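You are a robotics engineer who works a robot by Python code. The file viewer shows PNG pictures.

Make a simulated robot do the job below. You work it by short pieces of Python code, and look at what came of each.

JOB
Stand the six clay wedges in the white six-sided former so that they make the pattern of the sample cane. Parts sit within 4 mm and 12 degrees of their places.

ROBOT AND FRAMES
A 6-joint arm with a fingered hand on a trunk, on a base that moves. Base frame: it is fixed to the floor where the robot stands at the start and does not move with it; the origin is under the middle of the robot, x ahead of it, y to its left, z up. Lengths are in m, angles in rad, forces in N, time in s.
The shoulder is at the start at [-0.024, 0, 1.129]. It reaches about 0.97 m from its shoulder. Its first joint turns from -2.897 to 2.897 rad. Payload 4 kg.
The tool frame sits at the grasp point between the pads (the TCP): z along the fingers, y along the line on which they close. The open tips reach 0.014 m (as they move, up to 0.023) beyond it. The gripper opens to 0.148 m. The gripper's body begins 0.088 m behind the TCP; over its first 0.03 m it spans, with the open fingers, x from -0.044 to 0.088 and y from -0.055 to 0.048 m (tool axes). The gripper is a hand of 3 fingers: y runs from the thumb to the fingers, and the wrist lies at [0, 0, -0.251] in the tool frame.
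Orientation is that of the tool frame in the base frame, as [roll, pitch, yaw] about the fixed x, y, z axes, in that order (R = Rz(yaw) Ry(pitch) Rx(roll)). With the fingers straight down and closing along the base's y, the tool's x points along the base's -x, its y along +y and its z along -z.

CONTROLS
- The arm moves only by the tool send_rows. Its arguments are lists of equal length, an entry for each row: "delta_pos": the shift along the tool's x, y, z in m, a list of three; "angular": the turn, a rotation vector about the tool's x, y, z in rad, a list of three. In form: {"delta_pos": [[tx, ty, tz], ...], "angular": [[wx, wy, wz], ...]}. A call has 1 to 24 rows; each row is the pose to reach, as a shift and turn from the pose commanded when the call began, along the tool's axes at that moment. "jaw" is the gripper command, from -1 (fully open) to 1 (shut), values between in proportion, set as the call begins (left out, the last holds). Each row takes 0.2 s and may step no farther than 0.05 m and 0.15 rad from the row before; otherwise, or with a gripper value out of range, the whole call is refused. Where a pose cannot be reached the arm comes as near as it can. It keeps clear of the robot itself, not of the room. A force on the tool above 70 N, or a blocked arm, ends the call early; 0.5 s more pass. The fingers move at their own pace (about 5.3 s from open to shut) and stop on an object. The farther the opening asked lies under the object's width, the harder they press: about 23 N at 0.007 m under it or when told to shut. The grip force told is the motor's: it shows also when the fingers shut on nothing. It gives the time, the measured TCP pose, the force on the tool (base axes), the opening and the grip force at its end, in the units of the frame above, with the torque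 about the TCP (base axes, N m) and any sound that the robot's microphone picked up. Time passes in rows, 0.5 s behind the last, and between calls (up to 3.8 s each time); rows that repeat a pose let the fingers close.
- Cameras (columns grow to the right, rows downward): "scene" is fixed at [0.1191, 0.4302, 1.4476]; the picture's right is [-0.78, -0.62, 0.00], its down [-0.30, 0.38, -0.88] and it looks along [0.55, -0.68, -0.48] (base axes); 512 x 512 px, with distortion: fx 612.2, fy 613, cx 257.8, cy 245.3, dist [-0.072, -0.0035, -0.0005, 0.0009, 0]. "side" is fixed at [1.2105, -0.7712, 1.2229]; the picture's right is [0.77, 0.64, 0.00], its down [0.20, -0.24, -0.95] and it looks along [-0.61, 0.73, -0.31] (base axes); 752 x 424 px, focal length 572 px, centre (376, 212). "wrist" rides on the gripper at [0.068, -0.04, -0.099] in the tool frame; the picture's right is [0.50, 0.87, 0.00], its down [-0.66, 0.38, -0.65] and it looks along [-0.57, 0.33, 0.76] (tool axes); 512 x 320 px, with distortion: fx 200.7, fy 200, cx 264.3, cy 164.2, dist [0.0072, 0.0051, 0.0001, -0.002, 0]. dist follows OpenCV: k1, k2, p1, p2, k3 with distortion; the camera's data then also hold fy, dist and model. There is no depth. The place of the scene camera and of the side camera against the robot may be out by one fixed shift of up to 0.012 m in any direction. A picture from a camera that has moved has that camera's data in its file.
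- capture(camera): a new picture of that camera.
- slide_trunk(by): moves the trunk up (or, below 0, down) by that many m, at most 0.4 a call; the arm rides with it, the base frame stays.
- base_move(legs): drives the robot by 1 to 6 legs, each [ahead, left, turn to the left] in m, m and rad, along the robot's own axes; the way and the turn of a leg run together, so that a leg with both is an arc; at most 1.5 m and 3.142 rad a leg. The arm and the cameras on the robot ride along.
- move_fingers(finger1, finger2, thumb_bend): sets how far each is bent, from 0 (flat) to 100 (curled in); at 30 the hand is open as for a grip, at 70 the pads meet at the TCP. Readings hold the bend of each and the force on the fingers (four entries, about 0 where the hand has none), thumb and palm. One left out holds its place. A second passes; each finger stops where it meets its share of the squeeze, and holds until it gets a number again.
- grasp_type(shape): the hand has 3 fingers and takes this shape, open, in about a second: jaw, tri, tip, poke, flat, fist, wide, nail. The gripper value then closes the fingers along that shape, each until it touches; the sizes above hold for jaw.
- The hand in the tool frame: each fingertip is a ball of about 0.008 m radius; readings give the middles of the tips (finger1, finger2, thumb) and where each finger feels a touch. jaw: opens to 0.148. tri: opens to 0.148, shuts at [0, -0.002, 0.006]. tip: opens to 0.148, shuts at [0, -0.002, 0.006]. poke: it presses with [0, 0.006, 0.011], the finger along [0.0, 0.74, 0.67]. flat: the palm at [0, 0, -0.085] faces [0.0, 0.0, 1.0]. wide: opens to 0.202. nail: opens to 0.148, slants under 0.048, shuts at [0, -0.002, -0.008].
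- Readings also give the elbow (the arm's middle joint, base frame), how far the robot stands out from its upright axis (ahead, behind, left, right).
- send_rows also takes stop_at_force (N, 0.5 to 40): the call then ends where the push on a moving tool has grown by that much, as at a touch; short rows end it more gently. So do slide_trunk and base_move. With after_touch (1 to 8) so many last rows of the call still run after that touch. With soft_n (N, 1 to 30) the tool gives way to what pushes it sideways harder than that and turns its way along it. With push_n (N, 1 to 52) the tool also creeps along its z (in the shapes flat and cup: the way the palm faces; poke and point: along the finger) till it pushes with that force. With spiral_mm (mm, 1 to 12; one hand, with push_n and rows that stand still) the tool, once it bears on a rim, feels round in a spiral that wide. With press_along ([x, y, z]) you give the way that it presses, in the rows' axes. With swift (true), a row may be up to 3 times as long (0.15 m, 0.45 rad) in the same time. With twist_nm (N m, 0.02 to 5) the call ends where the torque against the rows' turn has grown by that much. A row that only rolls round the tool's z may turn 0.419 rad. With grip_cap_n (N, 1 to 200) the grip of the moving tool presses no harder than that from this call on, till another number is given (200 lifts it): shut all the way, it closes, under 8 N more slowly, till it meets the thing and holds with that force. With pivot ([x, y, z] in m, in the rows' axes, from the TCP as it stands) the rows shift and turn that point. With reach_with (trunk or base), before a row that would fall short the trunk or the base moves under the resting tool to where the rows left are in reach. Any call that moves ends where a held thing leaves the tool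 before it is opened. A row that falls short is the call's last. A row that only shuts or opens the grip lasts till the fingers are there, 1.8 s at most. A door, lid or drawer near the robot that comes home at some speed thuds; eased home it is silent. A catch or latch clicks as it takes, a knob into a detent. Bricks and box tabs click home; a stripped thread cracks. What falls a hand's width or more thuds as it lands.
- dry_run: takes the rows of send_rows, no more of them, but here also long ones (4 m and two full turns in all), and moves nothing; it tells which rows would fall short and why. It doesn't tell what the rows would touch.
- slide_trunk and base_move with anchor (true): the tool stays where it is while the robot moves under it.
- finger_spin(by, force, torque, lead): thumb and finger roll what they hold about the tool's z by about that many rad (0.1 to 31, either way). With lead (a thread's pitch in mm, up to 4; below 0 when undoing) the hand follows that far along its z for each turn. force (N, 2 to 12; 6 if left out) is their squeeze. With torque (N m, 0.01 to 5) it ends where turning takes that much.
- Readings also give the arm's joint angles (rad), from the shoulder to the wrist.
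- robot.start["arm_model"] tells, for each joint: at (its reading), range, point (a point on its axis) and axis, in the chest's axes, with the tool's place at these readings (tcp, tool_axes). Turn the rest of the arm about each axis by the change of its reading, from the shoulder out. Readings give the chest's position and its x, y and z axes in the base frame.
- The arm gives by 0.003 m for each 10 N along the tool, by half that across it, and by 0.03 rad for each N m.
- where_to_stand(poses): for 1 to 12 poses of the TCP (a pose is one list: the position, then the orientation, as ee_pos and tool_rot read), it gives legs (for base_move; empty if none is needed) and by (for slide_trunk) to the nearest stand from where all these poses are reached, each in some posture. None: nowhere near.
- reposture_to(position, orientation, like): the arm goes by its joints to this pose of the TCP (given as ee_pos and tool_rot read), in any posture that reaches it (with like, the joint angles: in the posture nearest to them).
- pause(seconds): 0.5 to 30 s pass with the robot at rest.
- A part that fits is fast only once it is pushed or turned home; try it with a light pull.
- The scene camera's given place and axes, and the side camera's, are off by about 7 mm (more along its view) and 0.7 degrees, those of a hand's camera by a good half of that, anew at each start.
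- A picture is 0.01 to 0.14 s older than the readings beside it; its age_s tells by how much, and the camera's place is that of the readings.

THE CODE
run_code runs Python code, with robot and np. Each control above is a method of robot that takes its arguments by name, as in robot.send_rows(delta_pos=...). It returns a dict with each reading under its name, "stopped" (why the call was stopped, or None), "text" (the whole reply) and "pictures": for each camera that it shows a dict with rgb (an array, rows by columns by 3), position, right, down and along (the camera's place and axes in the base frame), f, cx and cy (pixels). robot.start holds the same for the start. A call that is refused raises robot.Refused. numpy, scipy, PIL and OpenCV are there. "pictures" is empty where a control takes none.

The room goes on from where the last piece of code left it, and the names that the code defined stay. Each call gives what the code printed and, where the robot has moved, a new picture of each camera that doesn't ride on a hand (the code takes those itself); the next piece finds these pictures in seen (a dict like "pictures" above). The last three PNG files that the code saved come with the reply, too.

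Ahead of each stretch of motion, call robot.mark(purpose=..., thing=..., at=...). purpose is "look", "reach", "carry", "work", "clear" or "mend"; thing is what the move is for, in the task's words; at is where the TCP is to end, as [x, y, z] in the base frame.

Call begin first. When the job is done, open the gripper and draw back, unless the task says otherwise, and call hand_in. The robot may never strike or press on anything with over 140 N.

Request:
begin()

```text
The code runs in /workdir/runs/start0.
time: 0.0
ee_pos: [0.3141, -0.1441, 1.1453]
tool_rot: [-3.142, 0.0, 3.14]
contact_force: [0.7, -0.1, 0.2]
moment: [0.01, 0.05, -0.02]
opening: 0.1482
gripper_force: 0.2
shape: jaw
bend: [30.0, 30.0, 30.0]
finger forces: [0.0, 0.0, 0.0, 0.0, 0.0, 0.0]
fingertips: [[0.0714, 0.0409, 0.0064], [-0.0711, 0.0405, 0.006], [-0.0003, -0.0828, 0.0057]]
joint angles: [0.445, -0.122, 0.0, 2.0, 0.061, 1.148, -2.039]
elbow: [0.0163, 0.0033, 1.5022]
trunk travel left (down, up): [-0.278, 0.039]
robot x, y, heading: [0.0012, -0.0015, -0.003]
stands out: [0.397, 0.276, 0.352, 0.26]
chest position: [-0.0529, -0.0003, 1.1329]
chest axes: [[0.9916, 0.0, -0.1291], [0.0, 1.0, 0.0], [0.1291, 0.0, 0.9916]]
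at 0 s; pictures: scene, side
```

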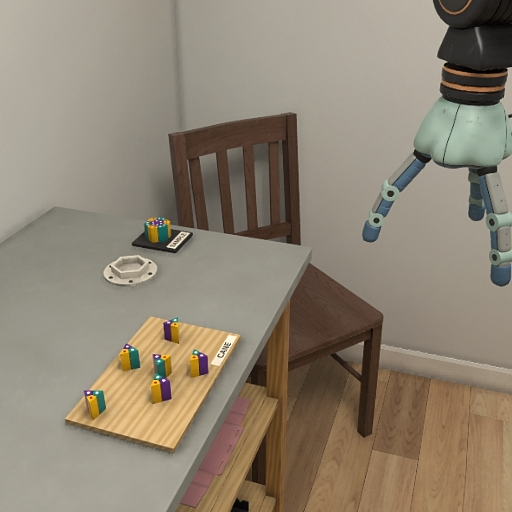

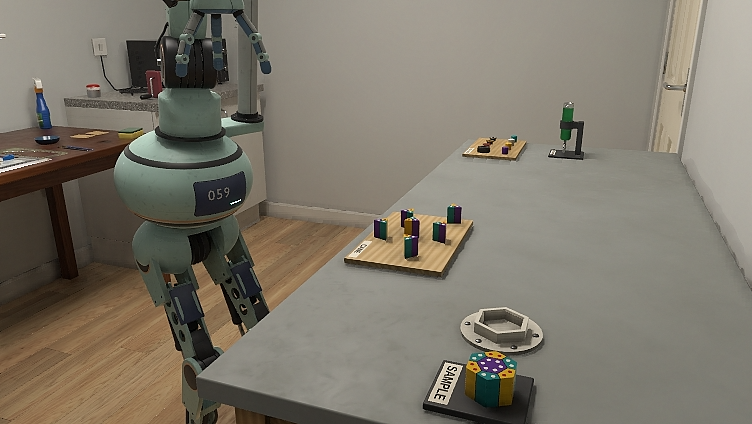

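```python
import cv2
from PIL import Image
S=robot.start
print(S.keys())
print(S['text'])
print(S['arm_model'])
for k,p in S['pictures'].items():
    print(k,{a:(b if a!='rgb' else b.shape) for a,b in p.items()})
def crop(p,x0,y0,x1,y1,s,name):
    im=p['rgb'] if isinstance(p,dict) else p
    c=cv2.resize(np.ascontiguousarray(im[y0:y1,x0:x1]),None,fx=s,fy=s,interpolation=cv2.INTER_CUBIC)
    Image.fromarray(c).save(name); return c
crop(S['pictures']['scene'],60,300,250,460,6,'a.png')
crop(S['pictures']['scene'],95,200,205,300,9,'b.png')
crop(S['pictures']['side'],410,295,560,424,7,'c.png')
w=robot.capture(camera='wrist')
print(w.keys(), w['text'])
```

```text
dict_keys(['stopped', 'text', 'time', 'ee_pos', 'tool_rot', 'contact_force', 'moment', 'opening', 'gripper_force', 'shape', 'bend', 'finger forces', 'fingertips', 'joint angles', 'elbow', 'trunk travel left (down, up)', 'robot x, y, heading', 'stands out', 'chest position', 'chest axes', 'pictures', 'arm_model'])
time: 0.0
ee_pos: [0.3141, -0.1441, 1.1453]
tool_rot: [-3.142, 0.0, 3.14]
contact_force: [0.7, -0.1, 0.2]
moment: [0.01, 0.05, -0.02]
opening: 0.1482
gripper_force: 0.2
shape: jaw
bend: [30.0, 30.0, 30.0]
finger forces: [0.0, 0.0, 0.0, 0.0, 0.0, 0.0]
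fingertips: [[0.0714, 0.0409, 0.0064], [-0.0711, 0.0405, 0.006], [-0.0003, -0.0828, 0.0057]]
joint angles: [0.445, -0.122, 0.0, 2.0, 0.061, 1.148, -2.039]
elbow: [0.0163, 0.0033, 1.5022]
trunk travel left (down, up): [-0.278, 0.039]
robot x, y, heading: [0.0012, -0.0015, -0.003]
stands out: [0.397, 0.276, 0.352, 0.26]
chest position: [-0.0529, -0.0003, 1.1329]
chest axes: [[0.9916, 0.0, -0.1291], [0.0, 1.0, 0.0], [0.1291, 0.0, 0.9916]]
{'at': [0.44593, -0.1227, 0.0, 1.99927, 0.06091, 1.1486, -2.0382], 'range': [[-2.86234, 2.86234], [-1.46608, 2.05949], [0.0, 0.0], [0.03491, 2.56563], [-2.86234, 2.86234], [-2.00713, 2.00713], [-3.00197, 3.00197]], 'point': [[0.03, 0.0, -0.1675], [0.03, 0.0, 0.0], [0.0176, 0.0059, 0.1115], [0.0227, 0.0035, 0.3762], [0.1282, -0.0469, 0.3792], [0.3304, -0.1436, 0.3084], [0.3394, -0.1436, 0.239]], 'axis': [[0.0, 0.0, -1.0], [0.4312, 0.9022, 0.0], [0.0, 0.0, 0.0], [0.4312, 0.9022, 0.0], [0.8604, -0.4112, -0.3011], [0.447, 0.8927, 0.058], [0.1291, -0.0002, -0.9916]], 'slides': [False, False, False, False, False, False, False], 'tcp': [0.3628, -0.1436, 0.0599], 'tool_axes': [[-0.9916, 0.0002, -0.1291], [0.0002, 1.0, -0.0002], [0.1291, -0.0002, -0.9916]]}
scene {'position': array([0.1191, 0.4302, 1.4476]), 'right': array([-0.7807, -0.6249,  0.    ]), 'down': array([-0.3008,  0.3758, -0.8765]), 'along': array([ 0.5477, -0.6843, -0.4814]), 'f': 612.2, 'cx': 257.8, 'cy': 245.3, 'fy': 613.0, 'dist': array([-0.072 , -0.0035, -0.0005,  0.0009,  0.    ]), 'model': 'radial', 'age_s': 0.12, 'rgb': (512, 512, 3)}
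wrist {'position': array([ 0.2454, -0.1828,  1.2456]), 'right': array([-4.991e-01,  8.665e-01, -4.000e-04]), 'down': array([0.655 , 0.3775, 0.6545]), 'along': array([ 0.5674,  0.3264, -0.756 ]), 'f': 200.7, 'cx': 264.3, 'cy': 164.2, 'fy': 200.0, 'dist': array([ 0.0072,  0.0051,  0.0001, -0.002 ,  0.    ]), 'model': 'radial', 'age_s': 0.023, 'rgb': (320, 512, 3)}
side {'position': array([ 1.2105, -0.7712,  1.2229]), 'right': array([0.7653, 0.6437, 0.    ]), 'down': array([ 0.2018, -0.2399, -0.9496]), 'along': array([-0.6113,  0.7267, -0.3135]), 'f': 571.5, 'cx': 376.0, 'cy': 212.0, 'age_s': 0.1, 'rgb': (424, 752, 3)}
dict_keys(['stopped', 'text', 'taken', 'pictures']) taken
at 0 s; pictures: a.png, b.png, c.png
```

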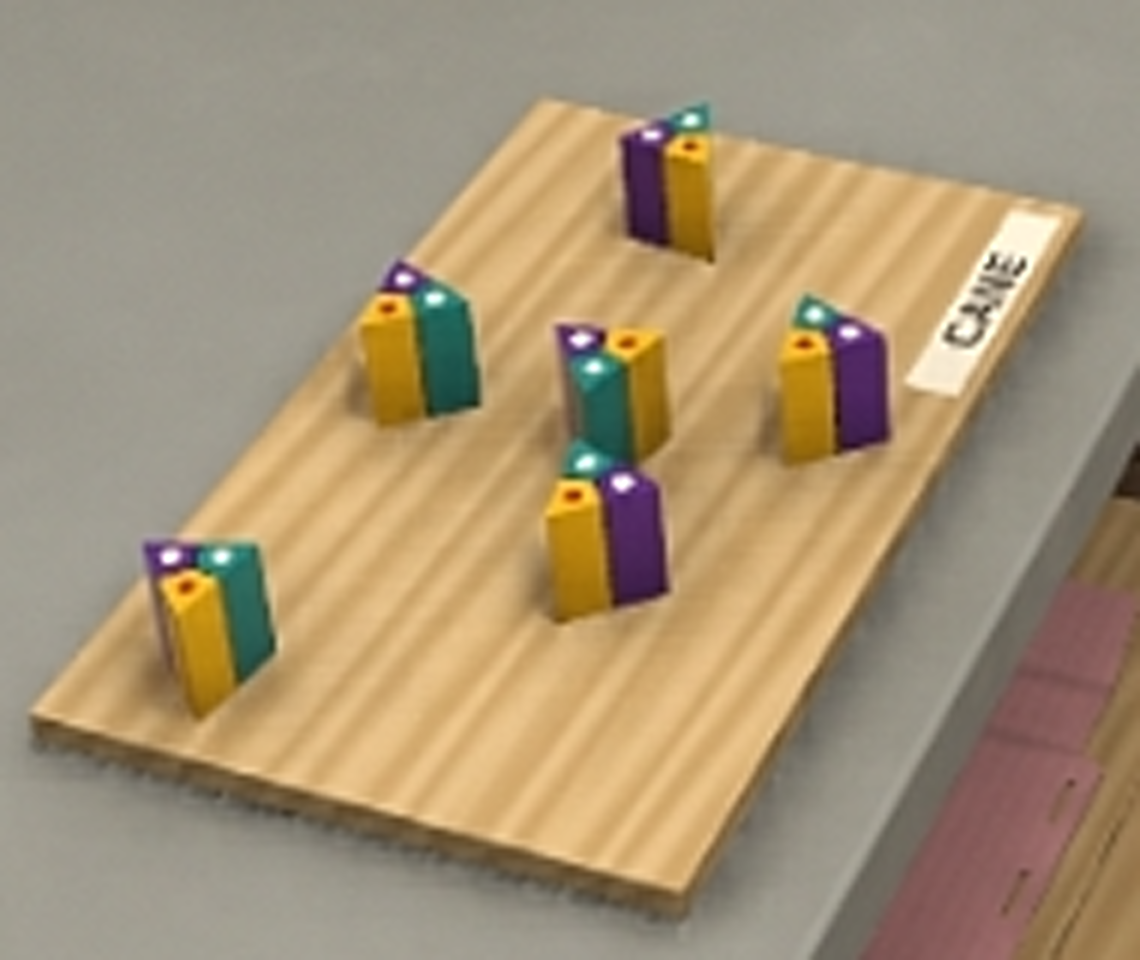

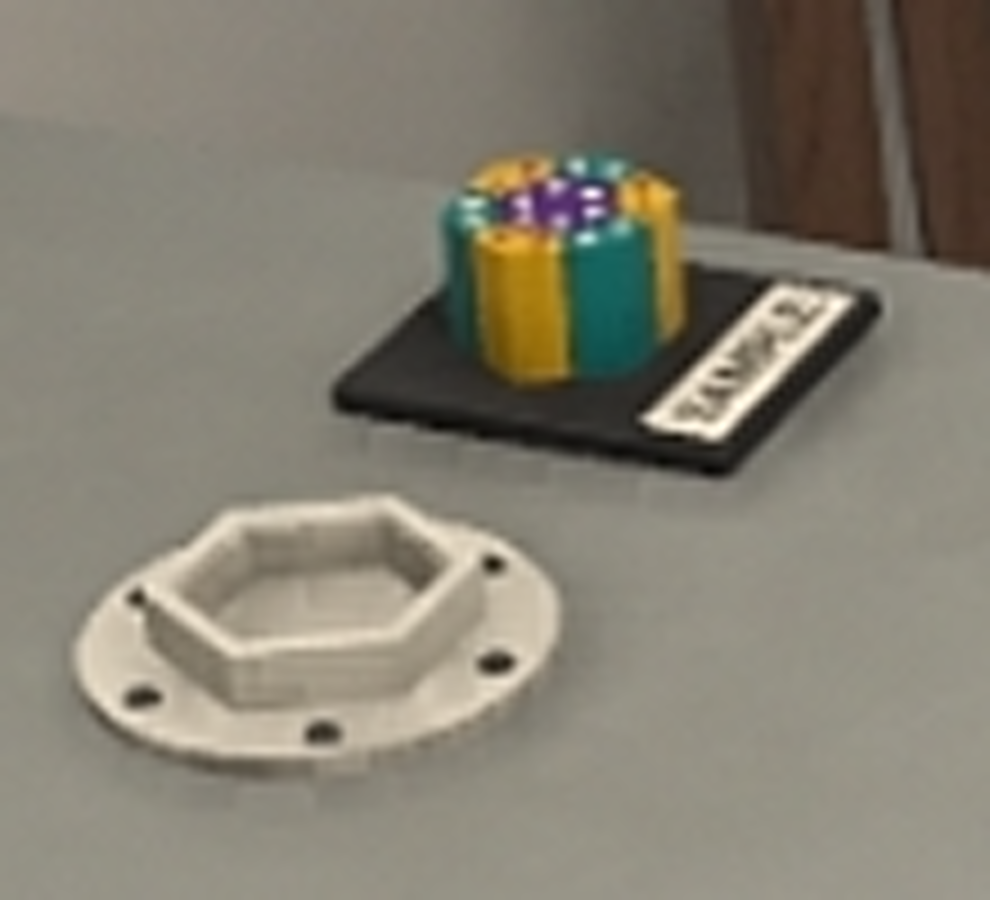

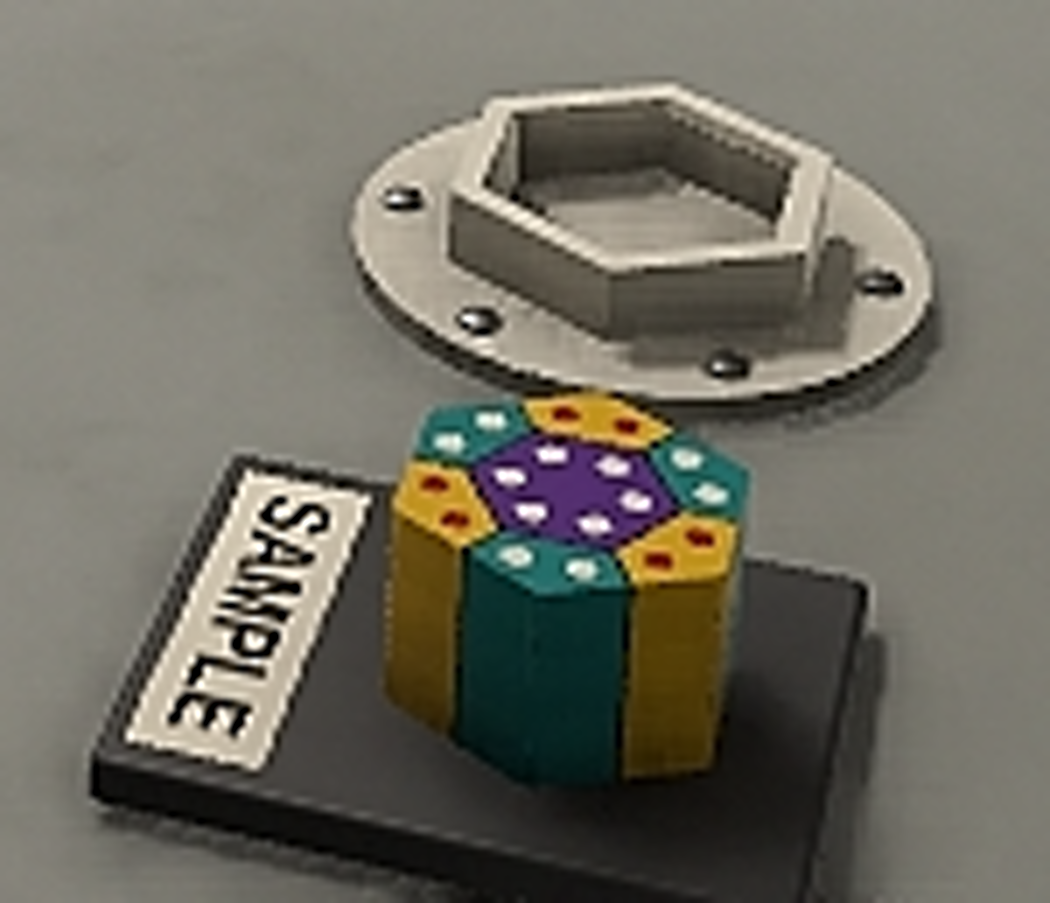

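```python
def cap(cam,n=1):
    ps=[robot.capture(camera=cam)['pictures'][cam] for i in range(n)]
    p=dict(ps[-1]); p['rgb']=np.clip(np.mean([q['rgb'].astype(float) for q in ps],0)+.5,0,255).astype(np.uint8)
    return p
sc0=cap('scene',8); sd0=cap('side',8); w0=cap('wrist',4)
crop(sd0,340,190,480,285,8,'a.png')
crop(sc0,70,305,220,425,8,'b.png')
crop(w0,0,0,512,320,2,'c.png')
```

```text
at 0 s; pictures: a.png, b.png, c.png
```

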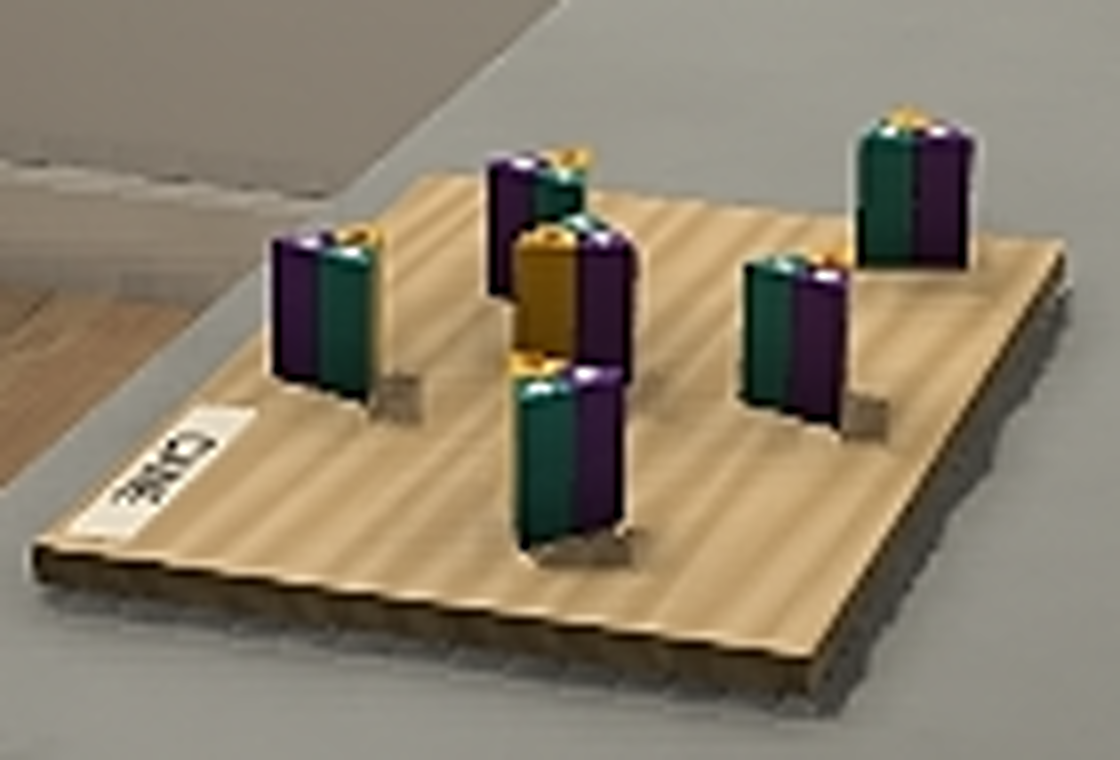

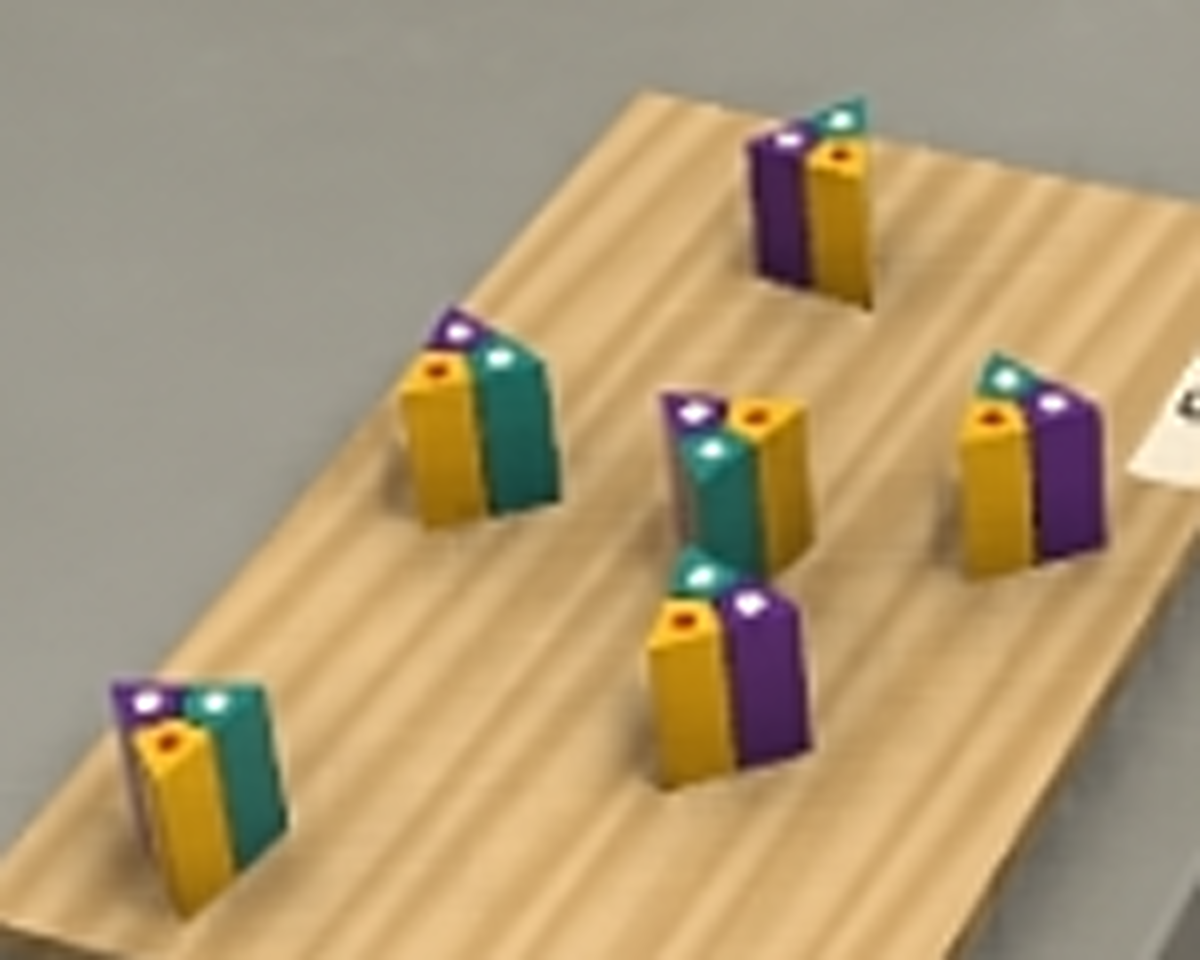

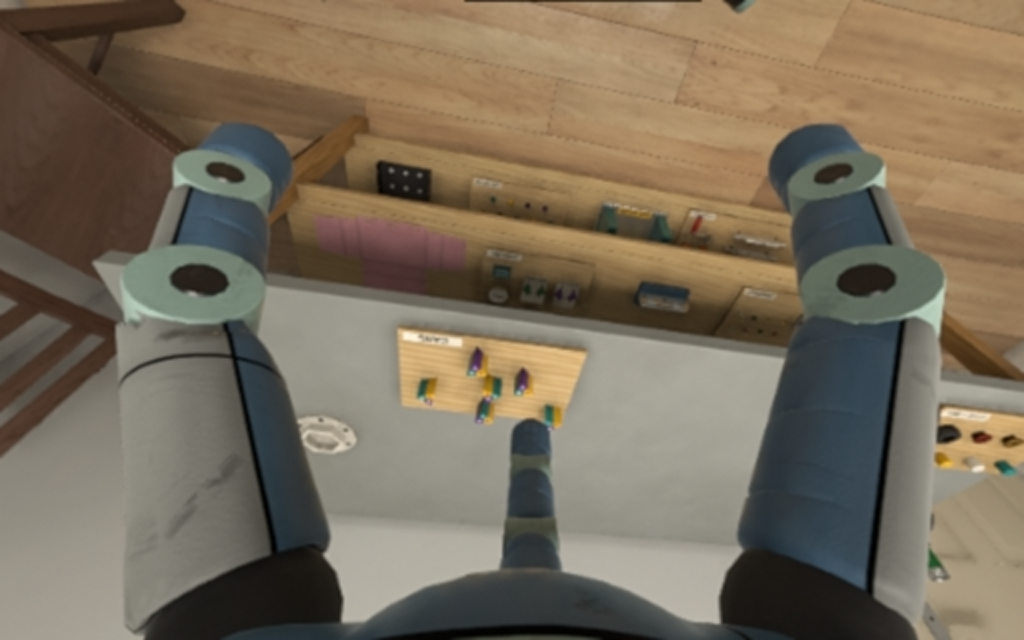

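```python
from scipy.spatial.transform import Rotation as Rot
from scipy.optimize import least_squares
np.set_printoptions(precision=4,suppress=True,linewidth=150)
def Kd(p):
    return np.array([[p['f'],0,p['cx']],[0,p.get('fy',p['f']),p['cy']],[0,0,1.]]),np.array(p.get('dist',np.zeros(5)),float)
def Rc(p):
    M=np.array([p['right'],p['down'],p['along']],float).T
    u,s,v=np.linalg.svd(M); return u@v
def ray(p,uv):
    K,d=Kd(p); n=cv2.undistortPoints(np.array(uv,float).reshape(-1,1,2),K,d).reshape(-1,2)
    r=np.c_[n,np.ones(len(n))]@Rc(p).T
    return r/np.linalg.norm(r,axis=1)[:,None]
def proj(p,X):
    K,d=Kd(p); Xc=(np.array(X,float).reshape(-1,3)-p['position'])@Rc(p)
    x=Xc[:,0]/Xc[:,2]; y=Xc[:,1]/Xc[:,2]; r2=x*x+y*y
    k=1+d[0]*r2+d[1]*r2**2+d[4]*r2**3
    xd=x*k+2*d[2]*x*y+d[3]*(r2+2*x*x); yd=y*k+d[2]*(r2+2*y*y)+2*d[3]*x*y
    return np.c_[K[0,0]*xd+K[0,2],K[1,1]*yd+K[1,2]]
def onz(p,uv,z):
    r=ray(p,uv); t=(z-p['position'][2])/r[:,2]; return p['position']+r*t[:,None]
def tri(obs):
    A=np.zeros((3,3));b=np.zeros(3)
    for p,uv in obs:
        r=ray(p,uv)[0];M=np.eye(3)-np.outer(r,r);A+=M;b+=M@p['position']
    X=np.linalg.solve(A,b)
    return X,[np.round(proj(p,X)[0]-uv,1) for p,uv in obs]
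def U(x0,y0,s): return lambda x,y: np.array([x0+(x+.5)/s-.5,y0+(y+.5)/s-.5])
ua=U(60,300,6); ub=U(95,200,9); uc=U(410,295,7); ud=U(340,190,8); ue=U(70,305,8); uw=U(0,0,2)
pts={'b1':[(sc0,ua(541,97)),(sd0,ud(815,660)),(w0,uw(401,406))],
'b2':[(sc0,ua(1084,207)),(sd0,ud(30,543)),(w0,uw(397,329))],
'b3':[(sc0,ua(685,893)),(sd0,ud(428,173)),(w0,uw(587,351))],
'b4':[(sc0,ua(30,713)),(sd0,ud(1063,242))],
'former':[(sc0,ub(310,575)),(sd0,uc(642,177)),(w0,uw(322,436))],
'sample':[(sc0,ub(560,203)),(sd0,uc(573,488))],
'A':[(sc0,ue(824,138)),(sd0,ud(553,374))],
'B':[(sc0,ue(465,353)),(sd0,ud(812,266))],
'C':[(sc0,ue(721,426)),(sd0,ud(578,235))],
'D':[(sc0,ue(1017,400)),(sd0,ud(337,242))],
'E':[(sc0,ue(712,600)),(sd0,ud(550,164))],
'F':[(sc0,ue(177,715)),(sd0,ud(913,127))],
'tc':[(sc0,np.array([311,248])),(sd0,np.array([196,376])),(w0,uw(94,262))],
}
for k,o in pts.items(): print(k,*tri(o))
```

```text
b1 [ 0.7735 -0.1032  0.8613] [array([0.4, 0.3]), array([-2.4,  2.6]), array([0.5, 1.9])]
b2 [ 0.6222 -0.1577  0.863 ] [array([1.4, 0.6]), array([-1.7,  1.8]), array([0.7, 2.2])]
b3 [0.5362 0.0755 0.8628] [array([0.4, 1.4]), array([-2.5,  2.2]), array([0.4, 2.8])]
b4 [0.6868 0.1326 0.8665] [array([-2.1, -0.7]), array([-1.4,  0.6])]
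former [ 0.9189 -0.1886  0.8653] [array([1.8, 1.8]), array([-3.7,  5. ]), array([0.4, 3.7])]
sample [ 0.9743 -0.3083  0.8914] [array([-0.4, -0.1]), array([-0.8,  0.2])]
A [ 0.6963 -0.0807  0.8978] [array([-1. , -0.1]), array([-0.9,  0.2])]
B [0.6999 0.0062 0.8979] [array([-1.3, -0.3]), array([-1. ,  0.3])]
C [ 0.6489 -0.0087  0.8978] [array([-1.1, -0.2]), array([-0.9,  0.2])]
D [ 0.6124 -0.0465  0.8983] [array([-0.7, -0. ]), array([-0.6,  0.1])]
E [0.6159 0.0247 0.8989] [array([-1.3, -0.2]), array([-0.9,  0.2])]
F [0.6644 0.0996 0.8988] [array([-2. , -0.6]), array([-1.4,  0.5])]
tc [ 0.7057 -0.4821  0.8486] [array([2.4, 0.2]), array([0.1, 1.6]), array([1.4, 2.1])]
at 0 s; pictures: none, as the robot has not moved
```

```python
tops={'A':dict(P=(745,146),Y=(862,174),T=(866,96)),
'B':dict(P=(451,305),Y=(399,388),T=(546,361)),
'C':dict(P=(659,394),Y=(808,402),T=(700,480)),
'D':dict(P=(1101,402),Y=(957,437),T=(994,350)),
'E':dict(P=(797,604),Y=(646,644),T=(691,545)),
'F':dict(P=(109,682),Y=(157,776),T=(265,684))}
for k,v in tops.items():
    X={c:onz(sc0,ue(*uv),0.898)[0] for c,uv in v.items()}
    c=np.mean(list(X.values()),0)
    print(k,c,{n:(round(np.degrees(np.arctan2(*(x-c)[1::-1]))),round(1000*np.linalg.norm(x-c),1)) for n,x in X.items()})
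# height
for t,b in [((862,174),(871,310)),((646,644),(664,794)),((157,776),(187,920))]:
    X=onz(sc0,ue(*t),0.898)[0]
    hs=np.linspace(0.01,0.05,401); e=[np.linalg.norm(proj(sc0,X-[0,0,h])[0]-ue(*b)) for h in hs]; print('h',hs[np.argmin(e)],min(e))
outer_sd=[(488,99),(675,82),(832,156),(809,250),(610,272),(449,193)]
inner_sd=[(514,110),(665,97),(797,161),(779,235),(619,252),(482,185)]
outer_sc=[(229,508),(393,495),(484,556),(410,640),(232,655),(141,590)]
for n,(p,u,L) in dict(osd=(sd0,uc,outer_sd),isd=(sd0,uc,inner_sd),osc=(sc0,ub,outer_sc)).items():
    X=onz(p,[u(*q) for q in L],0.872); c=X.mean(0)
    print(n,c,np.degrees(np.arctan2(*(X-c).T[1::-1])).round(1),(1000*np.linalg.norm(X-c,axis=1)).round(1))
print(tri([(sc0,ub(*np.mean(outer_sc,0))),(sd0,uc(*np.mean(outer_sd,0)))]))
for t,b in [((610,272),(610,338)),((665,97),(665,168)),((449,193),(449,256))]:
    X=onz(sd0,uc(*t),0.872)[0]
    hs=np.linspace(0.0,0.05,501); e=[np.linalg.norm(proj(sd0,X-[0,0,h])[0]-uc(*b)) for h in hs]; print('hw',hs[np.argmin(e)],min(e))
X=onz(sd0,[uc(*q) for q in [(432,409),(603,390),(750,470),(726,577),(537,596),(390,508)]],0.8914); c=X.mean(0)
print(c,np.degrees(np.arctan2(*(X-c).T[1::-1])).round(1),(1000*np.linalg.norm(X-c,axis=1)).round(1))
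crop(sd0,455,298,550,358,12,'a.png');crop(sc0,98,248,164,292,16,'b.png');
```

```text
A [ 0.6946 -0.0811  0.898 ] {'P': (48, np.float64(15.1)), 'Y': (165, np.float64(14.1)), 'T': (-76, np.float64(15.3))}
B [0.6983 0.0051 0.898 ] {'P': (-30, np.float64(14.2)), 'Y': (85, np.float64(14.5)), 'T': (-152, np.float64(15.2))}
C [ 0.6473 -0.0097  0.898 ] {'P': (4, np.float64(15.0)), 'Y': (-117, np.float64(15.7)), 'T': (122, np.float64(15.0))}
D [ 0.6126 -0.0482  0.898 ] {'P': (-147, np.float64(15.0)), 'Y': (88, np.float64(14.9)), 'T': (-29, np.float64(14.0))}
E [0.6157 0.0228 0.898 ] {'P': (-147, np.float64(14.7)), 'Y': (90, np.float64(14.9)), 'T': (-29, np.float64(14.2))}
F [0.6626 0.0979 0.898 ] {'P': (9, np.float64(15.0)), 'Y': (129, np.float64(14.6)), 'T': (-112, np.float64(14.8))}
h 0.032100000000000004 0.25500074520562166
h 0.0333 0.033118672278645456
h 0.0317 0.3319544752882784
osd [ 0.9212 -0.184   0.872 ] [ 169.5  109.2   50.    -9.5  -70.3 -128.5] [36.  36.9 35.8 35.4 36.6 36.5]
isd [ 0.9208 -0.1837  0.872 ] [ 169.1  110.3   47.8   -9.4  -69.1 -130.7] [29.7 29.9 28.9 29.4 29.7 29.7]
osc [ 0.9171 -0.1849  0.872 ] [ -10.5  -69.5 -129.7  170.9  110.3   50.1] [35.6 34.2 34.7 36.1 34.4 35.5]
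(array([ 0.9203, -0.1852,  0.8711]), [array([-0.9, -0.3]), array([-1.3,  0.5])])
hw 0.012700000000000001 0.7053548164579952
hw 0.014700000000000001 0.795713080826519
hw 0.0125 0.5423195929766493
[ 0.9748 -0.3076  0.8914] [ 168.7  109.9   50.5  -11.3  -70.7 -129.9] [27.4 28.4 27.6 28.  28.2 27.8]
at 0 s; pictures: a.png, b.png
```

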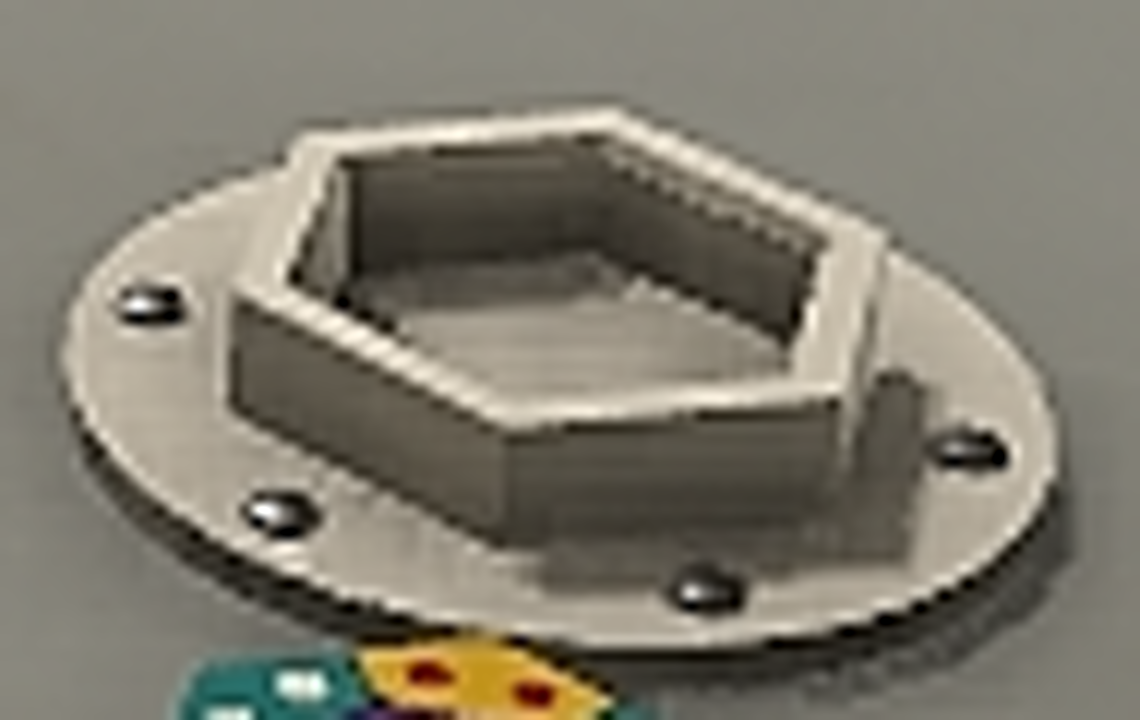

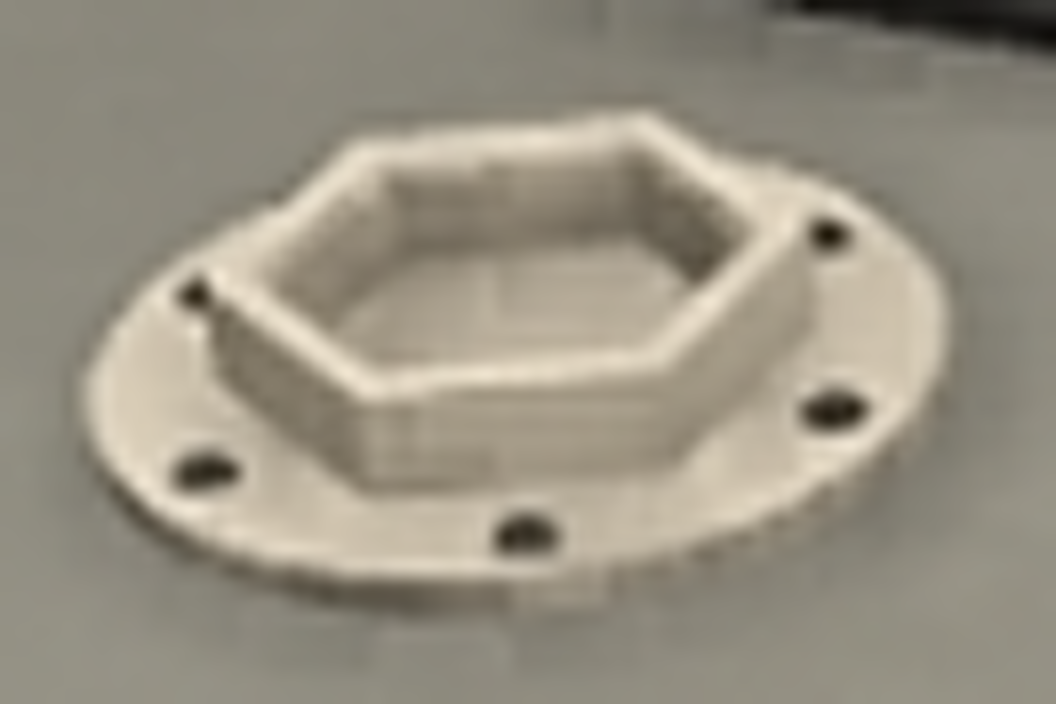

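```python
def rpy(psi): 
    y=np.radians(psi-30); return [np.pi,0.0,float((y+np.pi)%(2*np.pi)-np.pi)]
def Rpsi(psi): return Rot.from_euler('xyz',rpy(psi)).as_matrix()
poses=[[0.95,-0.19,0.885]+rpy(200),[0.95,-0.19,0.96]+rpy(200),[0.92,-0.21,0.885]+rpy(140),[0.6626,0.098,0.895]+rpy(129),[0.6126,-0.048,0.895]+rpy(211),[0.6126,-0.048,0.97]+rpy(211)]
r=robot.where_to_stand(poses=poses);print(r)
crop(sd0,90,0,330,424,2,'a.png');
print(onz(sc0,[(383,318),(300,262)],0.46),onz(sc0,[(367,436),(275,510)],0.0))
print(onz(sc0,[(311,248),(166,511)],0.855),onz(sd0,[(196,376),(466,142)],0.855))
```

```text
{'stopped': None, 'text': 'legs: [[0.45, -0.3, 0.0]]\nby: 0.0', 'legs': [[0.45, -0.3, 0.0]], 'by': 0.0, 'pictures': {}}
[[ 0.712  -0.8643  0.46  ]
 [ 1.0684 -0.9715  0.46  ]] [[ 0.7173 -0.8681  0.    ]
 [ 0.7777 -0.4685  0.    ]]
[[ 0.7035 -0.4698  0.855 ]
 [ 0.484   0.1412  0.855 ]] [[ 0.7118 -0.4855  0.855 ]
 [ 0.2487  0.8287  0.855 ]]
at 0 s; pictures: scene, side, a.png
```

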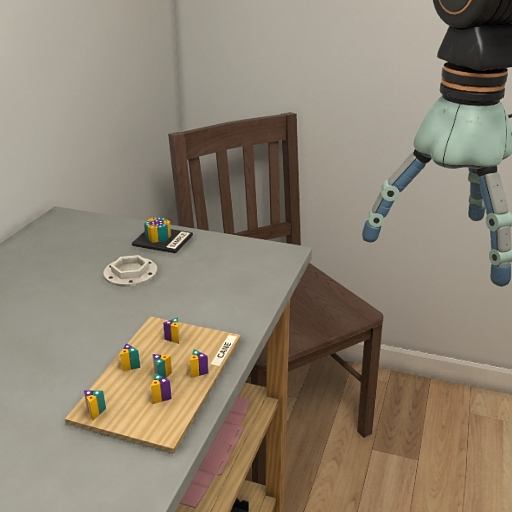

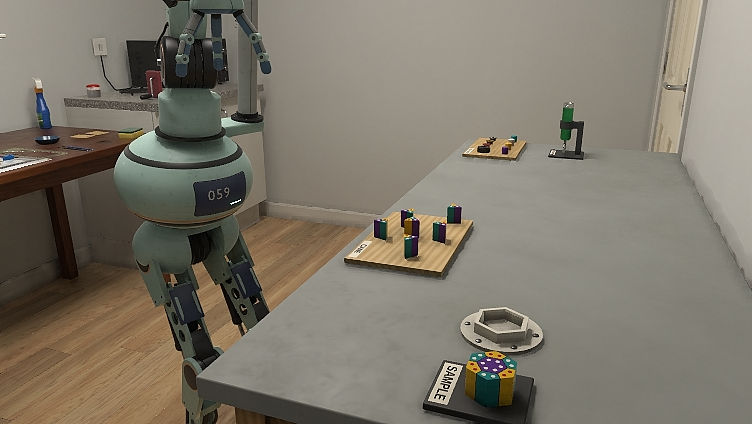

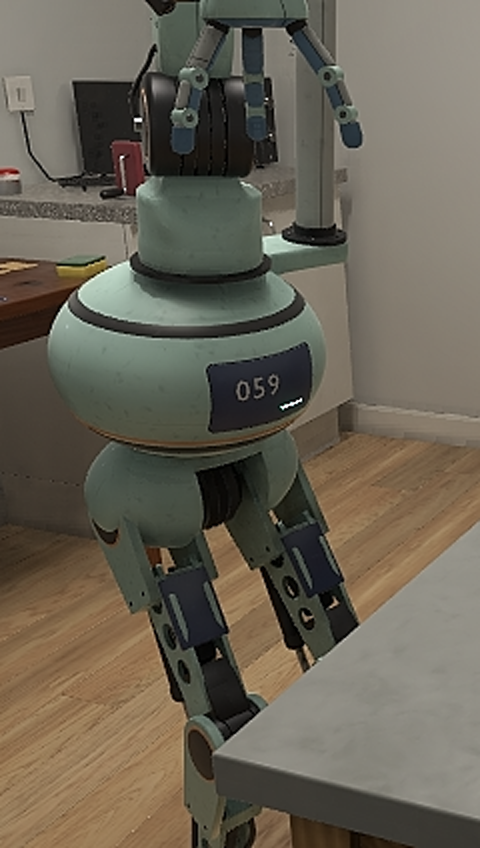

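```python
robot.mark(purpose='reach',thing='clay wedges on the board',at=[0.683,-0.318,1.145])
r=robot.base_move(legs=[[0.286,-0.346,0.352]])
print(r['text'])
w1=cap('wrist',6); crop(w1,0,0,512,320,2,'a.png'); print({a:b for a,b in w1.items() if a!='rgb'})
for k,p in r['pictures'].items(): print(k,p['position'])
```

```text
time: 3.9
ee_pos: [0.6828, -0.311, 1.1457]
tool_rot: [-3.14, -0.001, -2.788]
contact_force: [-0.2, -0.4, -0.2]
moment: [0.01, 0.02, 0.0]
opening: 0.1482
gripper_force: 0.0
shape: jaw
bend: [30.0, 30.0, 30.0]
finger forces: [0.0, 0.0, 0.0, 0.1, 0.0, 0.1]
fingertips: [[0.0714, 0.0409, 0.0064], [-0.0711, 0.0405, 0.006], [-0.0003, -0.0828, 0.0057]]
joint angles: [0.445, -0.122, 0.0, 2.0, 0.061, 1.148, -2.039]
elbow: [0.3569, -0.2777, 1.5031]
trunk travel left (down, up): [-0.278, 0.039]
robot x, y, heading: [0.3403, -0.2836, 0.356]
stands out: [0.397, 0.276, 0.352, 0.26]
chest position: [0.2899, -0.3043, 1.1335]
chest axes: [[0.9299, 0.3442, -0.1294], [-0.3471, 0.9378, 0.0003], [0.1214, 0.0447, 0.9916]]
{'position': array([ 0.6341, -0.3716,  1.2446]), 'right': array([-0.7686,  0.6398, -0.0003]), 'down': array([0.4841, 0.5819, 0.6535]), 'along': array([ 0.4182,  0.5021, -0.7569]), 'f': 200.7, 'cx': 264.3, 'cy': 164.2, 'fy': 200.0, 'dist': array([ 0.0072,  0.0051,  0.0001, -0.002 ,  0.    ]), 'model': 'radial', 'age_s': 0.038}
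at 4 s; pictures: scene, side, a.png
```

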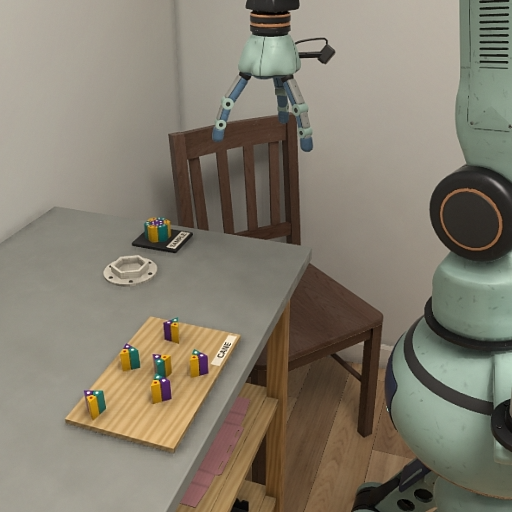

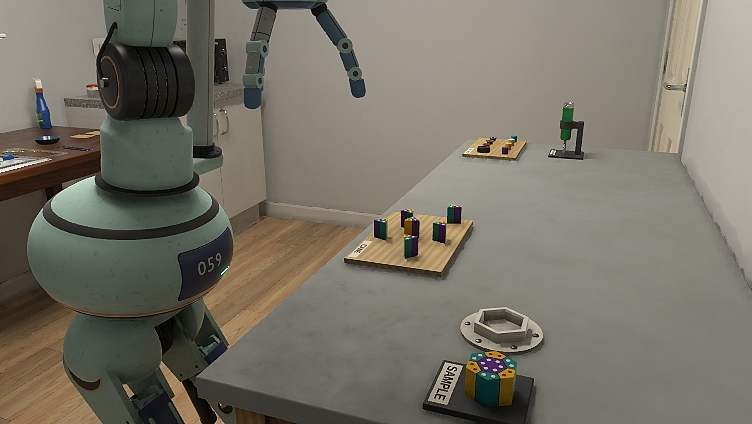

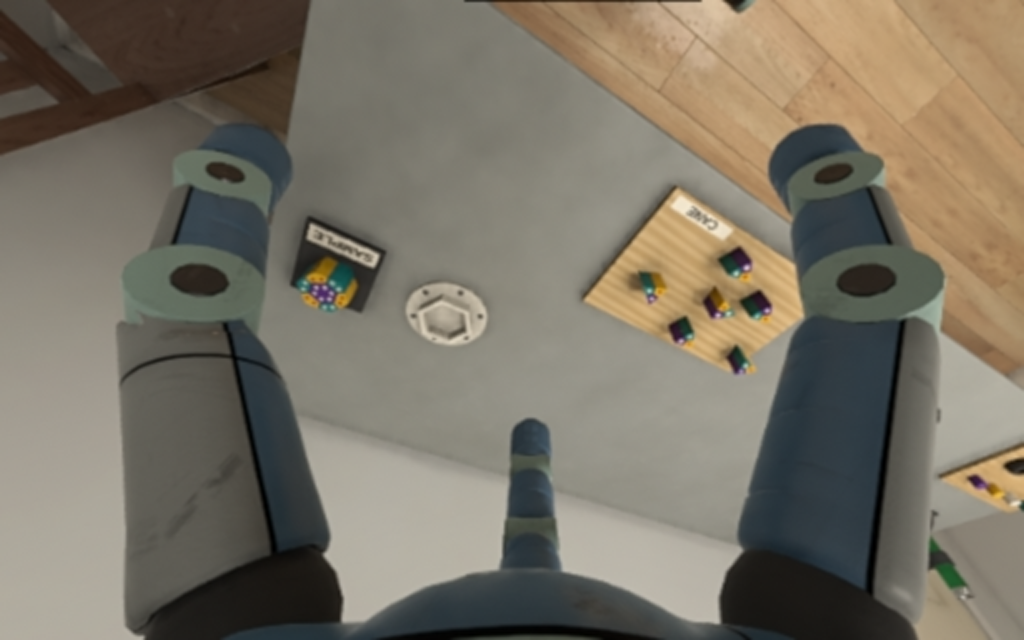

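```python
r1=r
for i in range(3):
    p=robot.capture(camera='wrist')['pictures']['wrist']; print(p['position'],p['along'])
print(w0['position'])
W={'A':[0.6946,-0.0811,46,1],'B':[0.6983,0.0051,-32,1],'F':[0.6626,0.0979,9,1],'C':[0.6473,-0.0097,3,-1],'D':[0.6126,-0.0482,-149,-1],'E':[0.6157,0.0228,-149,-1]}
def e2(a): a=np.radians(a); return np.array([np.cos(a),np.sin(a)])
def triv(w,R=0.015): return np.array([np.array(w[:2])+R*e2(w[2]+120*i) for i in range(3)])
def dtri(q,w):
    return -cv2.pointPolygonTest((triv(w)*1000).astype(np.float32),tuple(map(float,q*1000)),True)
for k,w in W.items():
    out=[]
    for j,v in W.items():
        if j==k: continue
        d=min(dtri(np.array(w[:2])+0.025*e2(w[2]+60+120*i),v) for i in range(3))-8
        if d<25: out.append((j,round(d,1)))
    print(k,out)
def Rt(r): return Rot.from_euler('xyz',r['tool_rot']).as_matrix()
def tipsW(r): return np.array(r['ee_pos'])+np.array(r['fingertips'])@Rt(r).T
sc1=cap('scene',8); sd1=cap('side',8)
def show(p,box,s,name,pts=[],polys=[],circ=[]):
    x0,y0,x1,y1=[int(v) for v in box]; x0=max(x0,0);y0=max(y0,0)
    c=cv2.resize(np.ascontiguousarray(p['rgb'][y0:y1,x0:x1]),None,fx=s,fy=s,interpolation=cv2.INTER_CUBIC)
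    f=lambda X:((proj(p,X)-[x0,y0]+.5)*s-.5)
    for X in pts:
        for q in f(X): cv2.drawMarker(c,tuple(int(round(v)) for v in q),(255,0,0),cv2.MARKER_CROSS,9,1)
    for X in polys: cv2.polylines(c,[np.round(f(X)*16).astype(np.int32)],True,(255,0,0),1,cv2.LINE_AA,4)
    for X,R in circ:
        q=f(X)[0]; d=(X-p['position'])@p['along']; cv2.circle(c,tuple(int(round(v)) for v in q),int(round(R*p['f']/d*s)),(255,0,0),1,cv2.LINE_AA)
    if name: Image.fromarray(c).save(name)
    return c
T=tipsW(r1)
show(sc1,(200,60,330,165),8,'a.png',[T],circ=[(t,.008) for t in T]);show(sd1,(230,0,380,120),8,'b.png',[T],circ=[(t,.008) for t in T])
T=tipsW(S);show(sc0,(350,140,512,300),6,'c.png',[T],circ=[(t,.008) for t in T]);
```

```text
[ 0.6341 -0.3716  1.2446] [ 0.4182  0.5021 -0.7569]
[ 0.6341 -0.3716  1.2446] [ 0.4182  0.5021 -0.7569]
[ 0.6341 -0.3716  1.2446] [ 0.4182  0.5021 -0.7569]
[ 0.2454 -0.1828  1.2456]
A []
B [('C', 23.0)]
F []
C [('B', 22.1), ('D', 16.3), ('E', 18.4)]
D [('C', 5.9)]
E [('C', 15.2), ('D', 23.2)]
at 4 s; pictures: a.png, b.png, c.png
```

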